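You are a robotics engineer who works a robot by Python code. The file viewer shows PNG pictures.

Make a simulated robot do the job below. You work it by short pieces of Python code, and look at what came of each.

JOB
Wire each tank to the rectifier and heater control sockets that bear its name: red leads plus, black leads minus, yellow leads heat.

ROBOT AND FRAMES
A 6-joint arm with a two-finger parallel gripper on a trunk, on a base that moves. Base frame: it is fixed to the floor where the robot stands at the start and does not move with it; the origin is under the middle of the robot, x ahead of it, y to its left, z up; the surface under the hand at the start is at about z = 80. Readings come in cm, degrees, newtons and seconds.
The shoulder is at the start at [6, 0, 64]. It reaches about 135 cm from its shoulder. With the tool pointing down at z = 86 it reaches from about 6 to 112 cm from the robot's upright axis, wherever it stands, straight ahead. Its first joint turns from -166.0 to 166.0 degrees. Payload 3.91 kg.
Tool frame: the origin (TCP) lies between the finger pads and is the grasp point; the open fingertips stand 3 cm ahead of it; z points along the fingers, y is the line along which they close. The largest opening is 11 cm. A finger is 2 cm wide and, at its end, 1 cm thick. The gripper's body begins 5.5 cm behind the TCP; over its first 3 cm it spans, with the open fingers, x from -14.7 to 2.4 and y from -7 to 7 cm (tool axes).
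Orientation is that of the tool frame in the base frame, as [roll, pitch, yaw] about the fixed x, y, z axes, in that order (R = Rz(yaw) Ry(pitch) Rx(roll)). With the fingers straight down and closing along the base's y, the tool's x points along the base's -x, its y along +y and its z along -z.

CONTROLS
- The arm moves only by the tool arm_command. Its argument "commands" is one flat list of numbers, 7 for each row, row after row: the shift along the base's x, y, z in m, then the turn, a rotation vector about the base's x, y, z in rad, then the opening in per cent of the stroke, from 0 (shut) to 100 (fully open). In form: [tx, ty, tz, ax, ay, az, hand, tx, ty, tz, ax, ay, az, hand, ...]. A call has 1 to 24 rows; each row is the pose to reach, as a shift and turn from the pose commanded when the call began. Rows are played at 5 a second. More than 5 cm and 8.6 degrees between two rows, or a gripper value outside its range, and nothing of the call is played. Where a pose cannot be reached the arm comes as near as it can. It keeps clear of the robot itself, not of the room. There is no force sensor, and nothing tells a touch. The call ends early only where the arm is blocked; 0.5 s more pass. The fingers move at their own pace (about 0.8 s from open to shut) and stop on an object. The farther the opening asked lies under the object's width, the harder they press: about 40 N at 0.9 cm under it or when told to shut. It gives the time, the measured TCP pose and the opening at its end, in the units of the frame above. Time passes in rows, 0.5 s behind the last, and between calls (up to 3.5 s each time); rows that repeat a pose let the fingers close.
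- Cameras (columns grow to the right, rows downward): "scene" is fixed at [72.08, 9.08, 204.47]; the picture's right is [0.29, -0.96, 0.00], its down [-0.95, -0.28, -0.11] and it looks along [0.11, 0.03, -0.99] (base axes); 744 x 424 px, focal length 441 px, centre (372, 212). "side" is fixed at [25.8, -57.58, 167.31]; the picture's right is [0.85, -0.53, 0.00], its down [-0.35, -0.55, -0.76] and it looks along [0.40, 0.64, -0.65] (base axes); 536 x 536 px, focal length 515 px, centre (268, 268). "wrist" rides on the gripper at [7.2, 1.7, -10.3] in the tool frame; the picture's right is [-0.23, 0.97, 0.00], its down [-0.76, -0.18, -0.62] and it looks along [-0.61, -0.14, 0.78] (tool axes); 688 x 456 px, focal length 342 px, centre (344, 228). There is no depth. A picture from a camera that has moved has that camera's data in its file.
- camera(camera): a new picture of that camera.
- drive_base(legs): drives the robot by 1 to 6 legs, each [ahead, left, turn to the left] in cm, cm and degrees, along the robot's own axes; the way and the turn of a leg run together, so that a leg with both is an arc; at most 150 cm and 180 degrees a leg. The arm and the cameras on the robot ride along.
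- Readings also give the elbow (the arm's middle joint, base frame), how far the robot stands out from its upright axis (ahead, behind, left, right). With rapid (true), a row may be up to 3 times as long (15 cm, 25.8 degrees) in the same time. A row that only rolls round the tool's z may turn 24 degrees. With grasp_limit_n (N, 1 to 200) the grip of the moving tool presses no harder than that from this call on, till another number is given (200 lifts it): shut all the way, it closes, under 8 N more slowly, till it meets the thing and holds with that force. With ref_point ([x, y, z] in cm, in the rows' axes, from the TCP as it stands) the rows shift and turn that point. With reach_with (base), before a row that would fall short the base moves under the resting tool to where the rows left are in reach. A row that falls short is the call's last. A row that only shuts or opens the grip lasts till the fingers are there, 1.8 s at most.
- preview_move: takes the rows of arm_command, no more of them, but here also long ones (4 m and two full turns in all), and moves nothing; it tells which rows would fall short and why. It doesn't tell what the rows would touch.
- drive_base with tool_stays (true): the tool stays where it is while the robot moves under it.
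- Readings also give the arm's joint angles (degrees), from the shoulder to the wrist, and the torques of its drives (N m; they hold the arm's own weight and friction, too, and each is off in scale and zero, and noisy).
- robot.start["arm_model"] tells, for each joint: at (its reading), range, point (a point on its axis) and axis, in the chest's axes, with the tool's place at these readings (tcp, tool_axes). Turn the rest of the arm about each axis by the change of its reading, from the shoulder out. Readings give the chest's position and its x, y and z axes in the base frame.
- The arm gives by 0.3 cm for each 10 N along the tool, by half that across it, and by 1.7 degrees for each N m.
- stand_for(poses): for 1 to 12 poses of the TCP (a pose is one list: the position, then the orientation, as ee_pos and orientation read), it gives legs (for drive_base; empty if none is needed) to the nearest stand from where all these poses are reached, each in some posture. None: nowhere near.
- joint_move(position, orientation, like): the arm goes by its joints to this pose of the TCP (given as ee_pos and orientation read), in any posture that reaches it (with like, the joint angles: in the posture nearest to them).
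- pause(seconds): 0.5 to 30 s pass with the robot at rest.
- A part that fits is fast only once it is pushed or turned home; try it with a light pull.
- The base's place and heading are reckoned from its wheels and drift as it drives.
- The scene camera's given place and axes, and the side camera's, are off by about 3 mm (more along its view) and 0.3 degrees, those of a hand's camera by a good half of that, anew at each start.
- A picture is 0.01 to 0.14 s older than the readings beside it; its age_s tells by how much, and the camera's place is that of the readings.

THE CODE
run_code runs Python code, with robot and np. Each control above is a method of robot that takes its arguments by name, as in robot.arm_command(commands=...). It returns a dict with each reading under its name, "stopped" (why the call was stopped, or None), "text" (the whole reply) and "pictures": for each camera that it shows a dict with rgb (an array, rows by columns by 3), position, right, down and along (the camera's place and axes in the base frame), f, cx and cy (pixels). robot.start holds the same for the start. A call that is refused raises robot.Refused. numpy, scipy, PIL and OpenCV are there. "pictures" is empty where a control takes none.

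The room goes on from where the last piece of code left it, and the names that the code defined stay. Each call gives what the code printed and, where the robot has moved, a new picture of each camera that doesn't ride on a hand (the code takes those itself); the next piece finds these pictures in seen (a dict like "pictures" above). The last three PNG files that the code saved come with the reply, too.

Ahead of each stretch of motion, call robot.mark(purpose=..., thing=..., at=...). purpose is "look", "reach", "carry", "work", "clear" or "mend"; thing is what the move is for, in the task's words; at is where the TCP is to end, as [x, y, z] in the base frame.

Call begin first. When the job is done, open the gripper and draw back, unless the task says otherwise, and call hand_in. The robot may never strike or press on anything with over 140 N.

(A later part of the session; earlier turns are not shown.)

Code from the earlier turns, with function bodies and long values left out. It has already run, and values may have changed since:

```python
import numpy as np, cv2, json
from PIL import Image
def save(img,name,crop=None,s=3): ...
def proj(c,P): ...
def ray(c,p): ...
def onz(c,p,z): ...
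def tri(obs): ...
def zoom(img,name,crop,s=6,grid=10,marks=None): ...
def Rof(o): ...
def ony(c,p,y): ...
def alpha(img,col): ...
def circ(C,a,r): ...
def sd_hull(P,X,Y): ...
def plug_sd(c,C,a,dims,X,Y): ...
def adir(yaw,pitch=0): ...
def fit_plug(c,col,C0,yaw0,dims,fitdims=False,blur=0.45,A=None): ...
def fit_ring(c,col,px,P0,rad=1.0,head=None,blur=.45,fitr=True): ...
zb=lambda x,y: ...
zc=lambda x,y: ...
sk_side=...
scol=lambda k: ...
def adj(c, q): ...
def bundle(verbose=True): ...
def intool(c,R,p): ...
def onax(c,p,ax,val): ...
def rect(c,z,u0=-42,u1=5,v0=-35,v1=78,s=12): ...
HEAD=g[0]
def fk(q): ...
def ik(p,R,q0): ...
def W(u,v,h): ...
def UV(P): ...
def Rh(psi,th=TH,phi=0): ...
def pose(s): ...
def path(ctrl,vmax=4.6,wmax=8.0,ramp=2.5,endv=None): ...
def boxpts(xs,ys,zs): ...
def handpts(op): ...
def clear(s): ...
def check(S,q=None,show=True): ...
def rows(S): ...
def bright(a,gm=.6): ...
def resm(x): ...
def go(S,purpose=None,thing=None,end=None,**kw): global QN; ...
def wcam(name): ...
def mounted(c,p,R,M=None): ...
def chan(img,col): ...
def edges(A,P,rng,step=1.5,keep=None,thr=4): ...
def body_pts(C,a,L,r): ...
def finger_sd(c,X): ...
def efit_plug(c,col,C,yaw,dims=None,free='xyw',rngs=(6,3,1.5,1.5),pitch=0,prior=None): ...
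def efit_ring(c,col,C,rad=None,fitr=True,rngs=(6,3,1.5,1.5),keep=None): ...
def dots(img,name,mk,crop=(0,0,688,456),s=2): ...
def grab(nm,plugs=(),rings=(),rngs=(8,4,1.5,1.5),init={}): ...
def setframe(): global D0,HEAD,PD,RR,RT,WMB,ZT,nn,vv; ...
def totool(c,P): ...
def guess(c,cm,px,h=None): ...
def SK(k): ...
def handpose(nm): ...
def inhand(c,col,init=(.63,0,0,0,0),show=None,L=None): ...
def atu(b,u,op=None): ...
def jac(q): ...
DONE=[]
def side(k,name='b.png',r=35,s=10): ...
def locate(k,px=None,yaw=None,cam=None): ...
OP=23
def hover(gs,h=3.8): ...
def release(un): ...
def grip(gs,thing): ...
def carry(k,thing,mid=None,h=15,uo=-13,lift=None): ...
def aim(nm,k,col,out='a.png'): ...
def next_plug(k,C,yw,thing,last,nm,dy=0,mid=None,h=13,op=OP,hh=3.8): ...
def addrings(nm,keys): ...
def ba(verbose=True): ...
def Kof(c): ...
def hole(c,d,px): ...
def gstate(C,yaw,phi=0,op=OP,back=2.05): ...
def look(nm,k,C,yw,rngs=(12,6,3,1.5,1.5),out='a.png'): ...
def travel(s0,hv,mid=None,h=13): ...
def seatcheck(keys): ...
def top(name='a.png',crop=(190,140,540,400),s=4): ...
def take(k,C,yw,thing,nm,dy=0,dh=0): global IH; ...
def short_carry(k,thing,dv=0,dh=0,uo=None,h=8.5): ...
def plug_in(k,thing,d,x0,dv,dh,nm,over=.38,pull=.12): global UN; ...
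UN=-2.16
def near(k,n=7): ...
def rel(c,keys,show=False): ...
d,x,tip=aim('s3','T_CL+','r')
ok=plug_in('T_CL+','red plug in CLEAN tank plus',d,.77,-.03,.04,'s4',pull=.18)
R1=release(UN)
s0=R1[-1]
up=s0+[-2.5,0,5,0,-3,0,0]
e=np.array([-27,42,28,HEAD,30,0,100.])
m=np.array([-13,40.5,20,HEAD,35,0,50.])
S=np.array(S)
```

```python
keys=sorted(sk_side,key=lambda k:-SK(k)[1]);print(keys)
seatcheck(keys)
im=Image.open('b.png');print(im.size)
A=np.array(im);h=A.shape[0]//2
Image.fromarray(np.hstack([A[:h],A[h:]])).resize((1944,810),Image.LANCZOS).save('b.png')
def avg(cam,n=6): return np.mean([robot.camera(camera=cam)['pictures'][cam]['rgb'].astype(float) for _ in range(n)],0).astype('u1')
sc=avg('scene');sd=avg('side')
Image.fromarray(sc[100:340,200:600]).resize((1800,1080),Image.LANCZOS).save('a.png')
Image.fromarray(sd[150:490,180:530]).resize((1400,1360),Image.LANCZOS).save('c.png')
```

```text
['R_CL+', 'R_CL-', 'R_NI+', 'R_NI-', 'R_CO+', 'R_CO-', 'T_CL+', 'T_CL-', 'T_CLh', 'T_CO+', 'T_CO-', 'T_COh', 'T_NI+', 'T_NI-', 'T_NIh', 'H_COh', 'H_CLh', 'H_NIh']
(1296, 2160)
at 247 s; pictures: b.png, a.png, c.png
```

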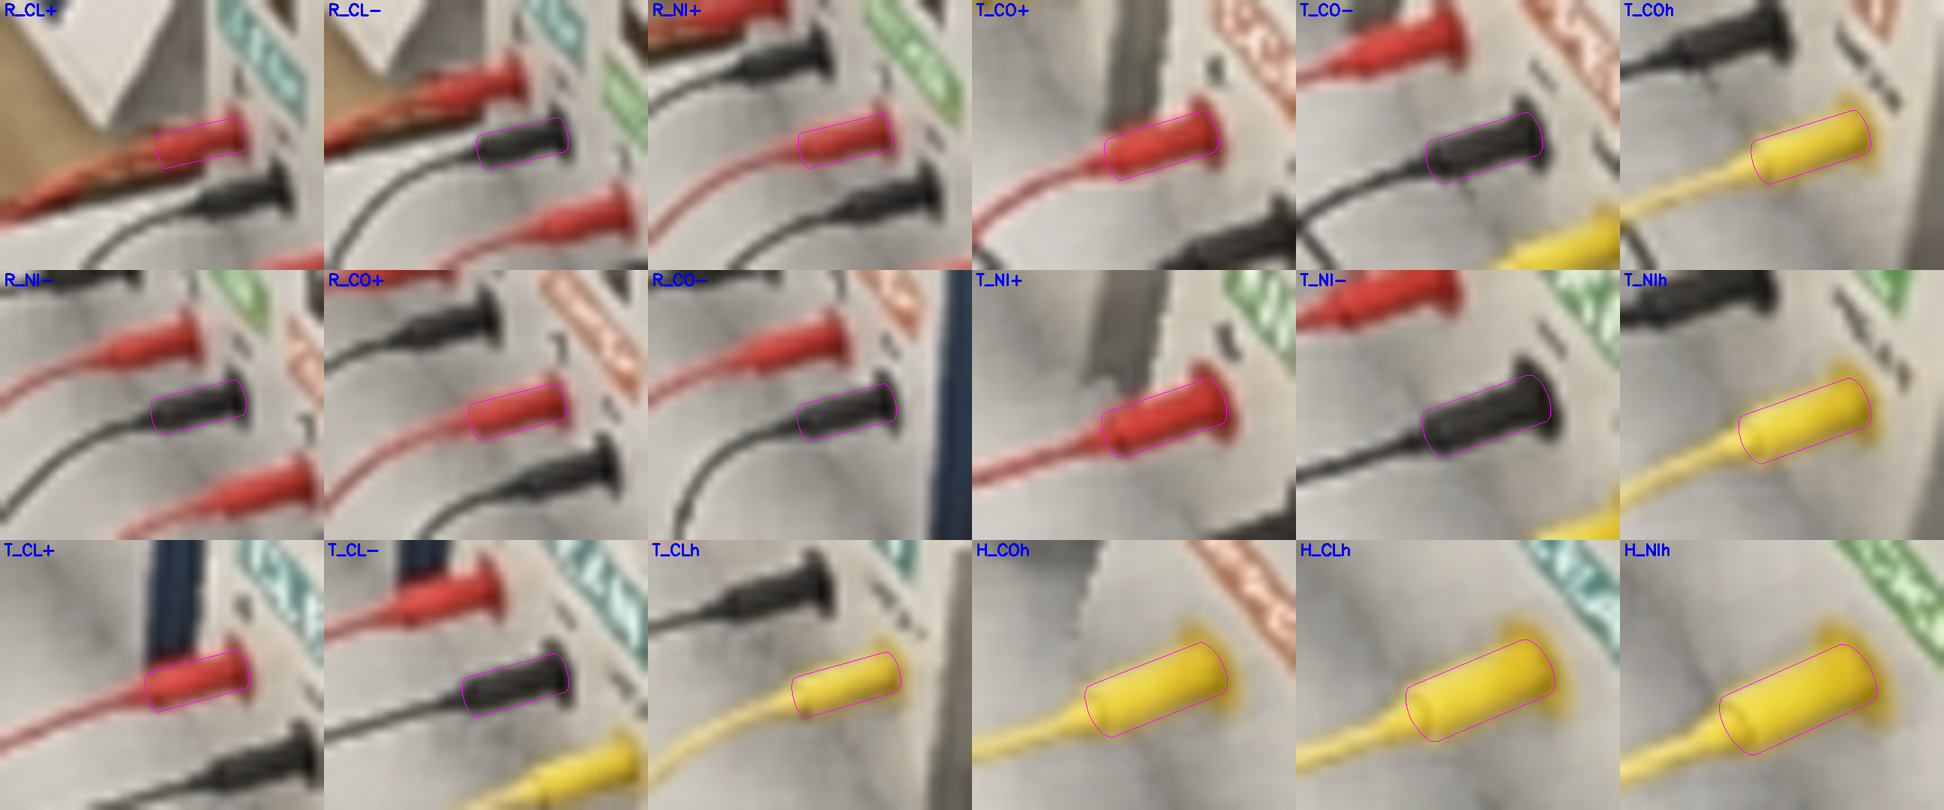

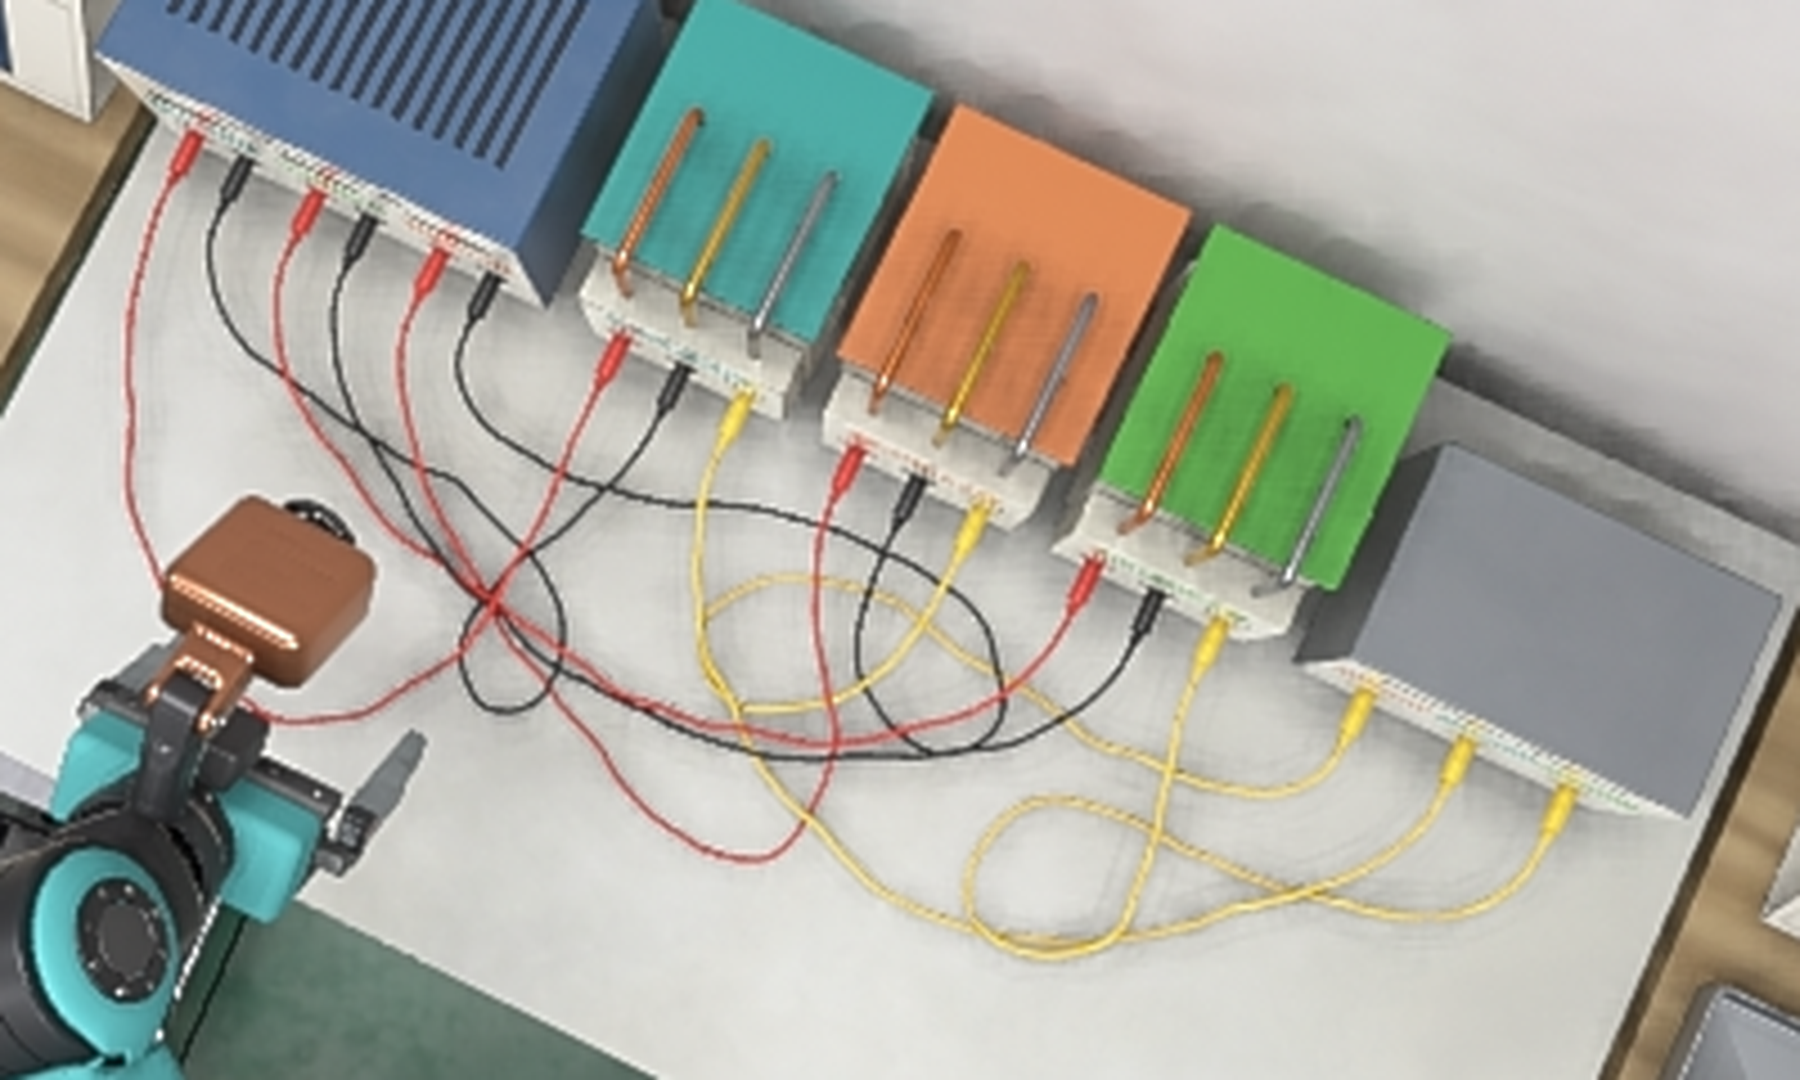

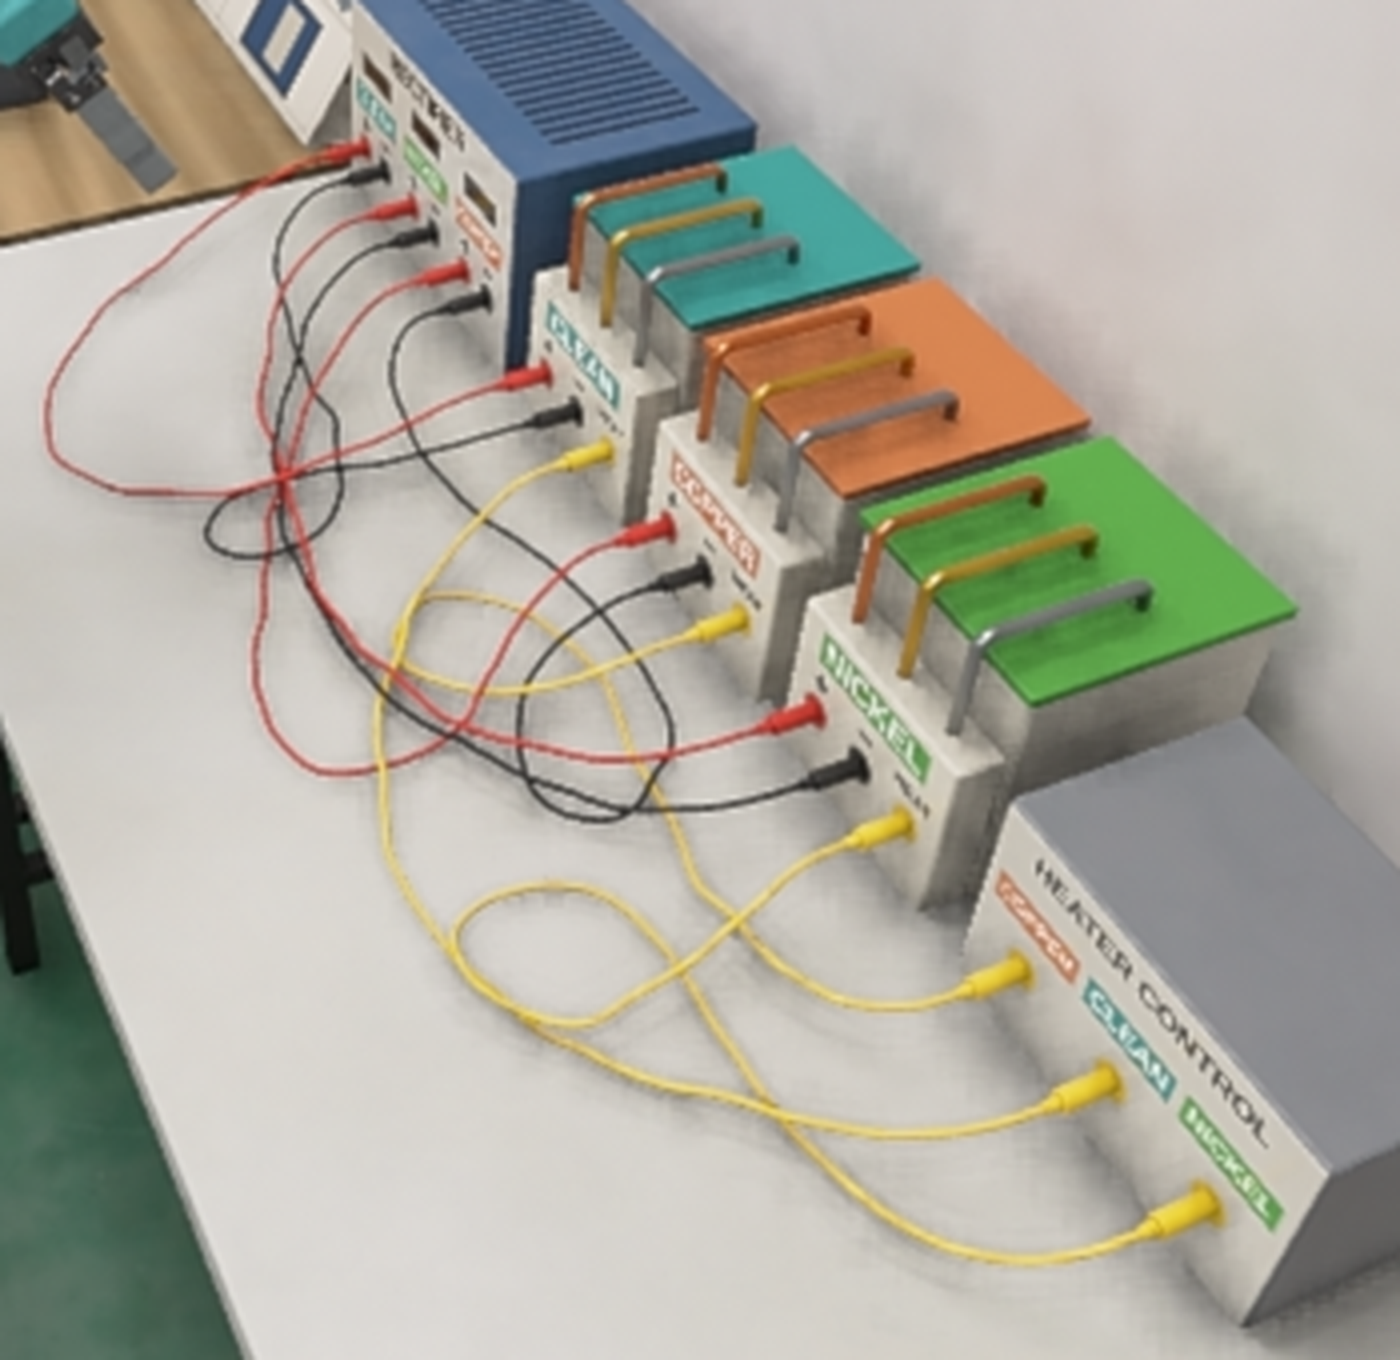

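```python
s0_=robot.start['pictures']['scene']['rgb']
df=np.clip(np.abs(s0_.astype(float)-sc).max(2)*3,0,255).astype('u1')
Image.fromarray(np.vstack([np.hstack([s0_,sc]),np.hstack([np.dstack([df]*3),np.zeros_like(sc)])])).save('a.png')
w=robot.camera(camera='wrist')['pictures']['wrist']['rgb']
Image.fromarray(w[::-1,::-1]).resize((1376,912),Image.LANCZOS).save('b.png')
```

```text
at 247 s; pictures: a.png, b.png
```

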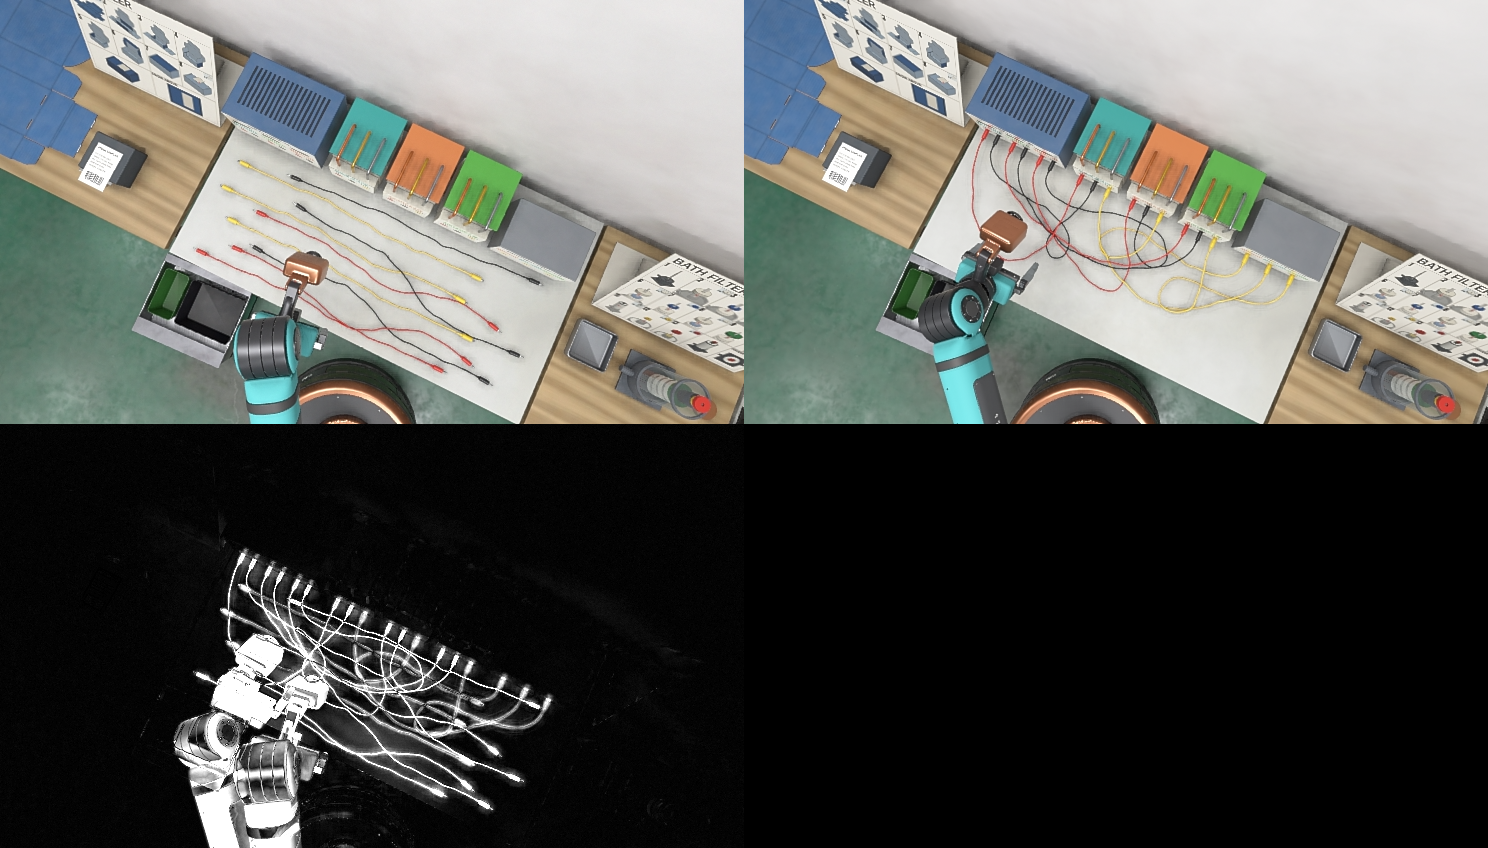

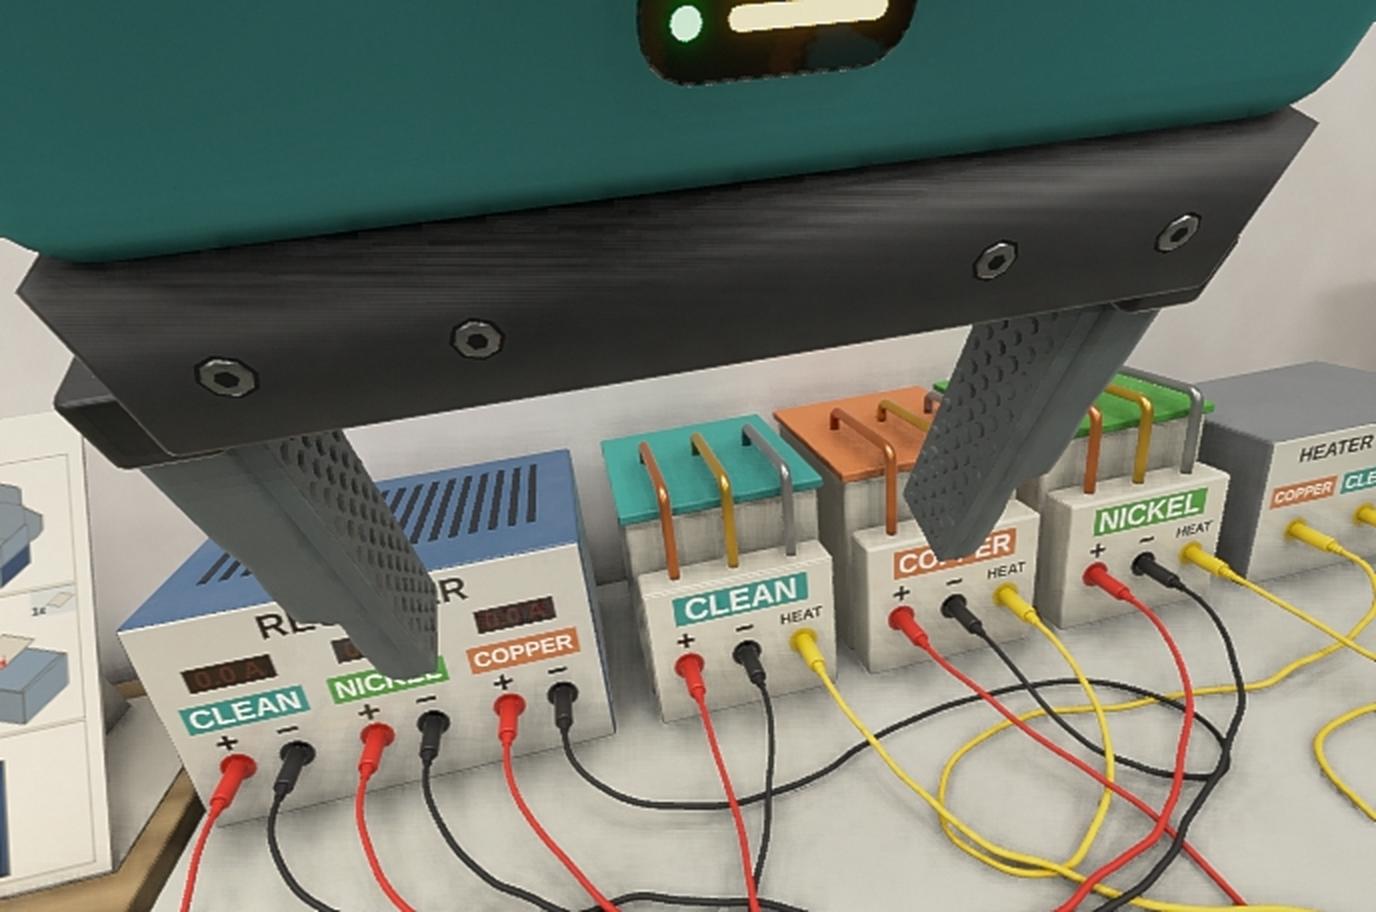

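Request:
hand_in()

```text
Handed in.
```

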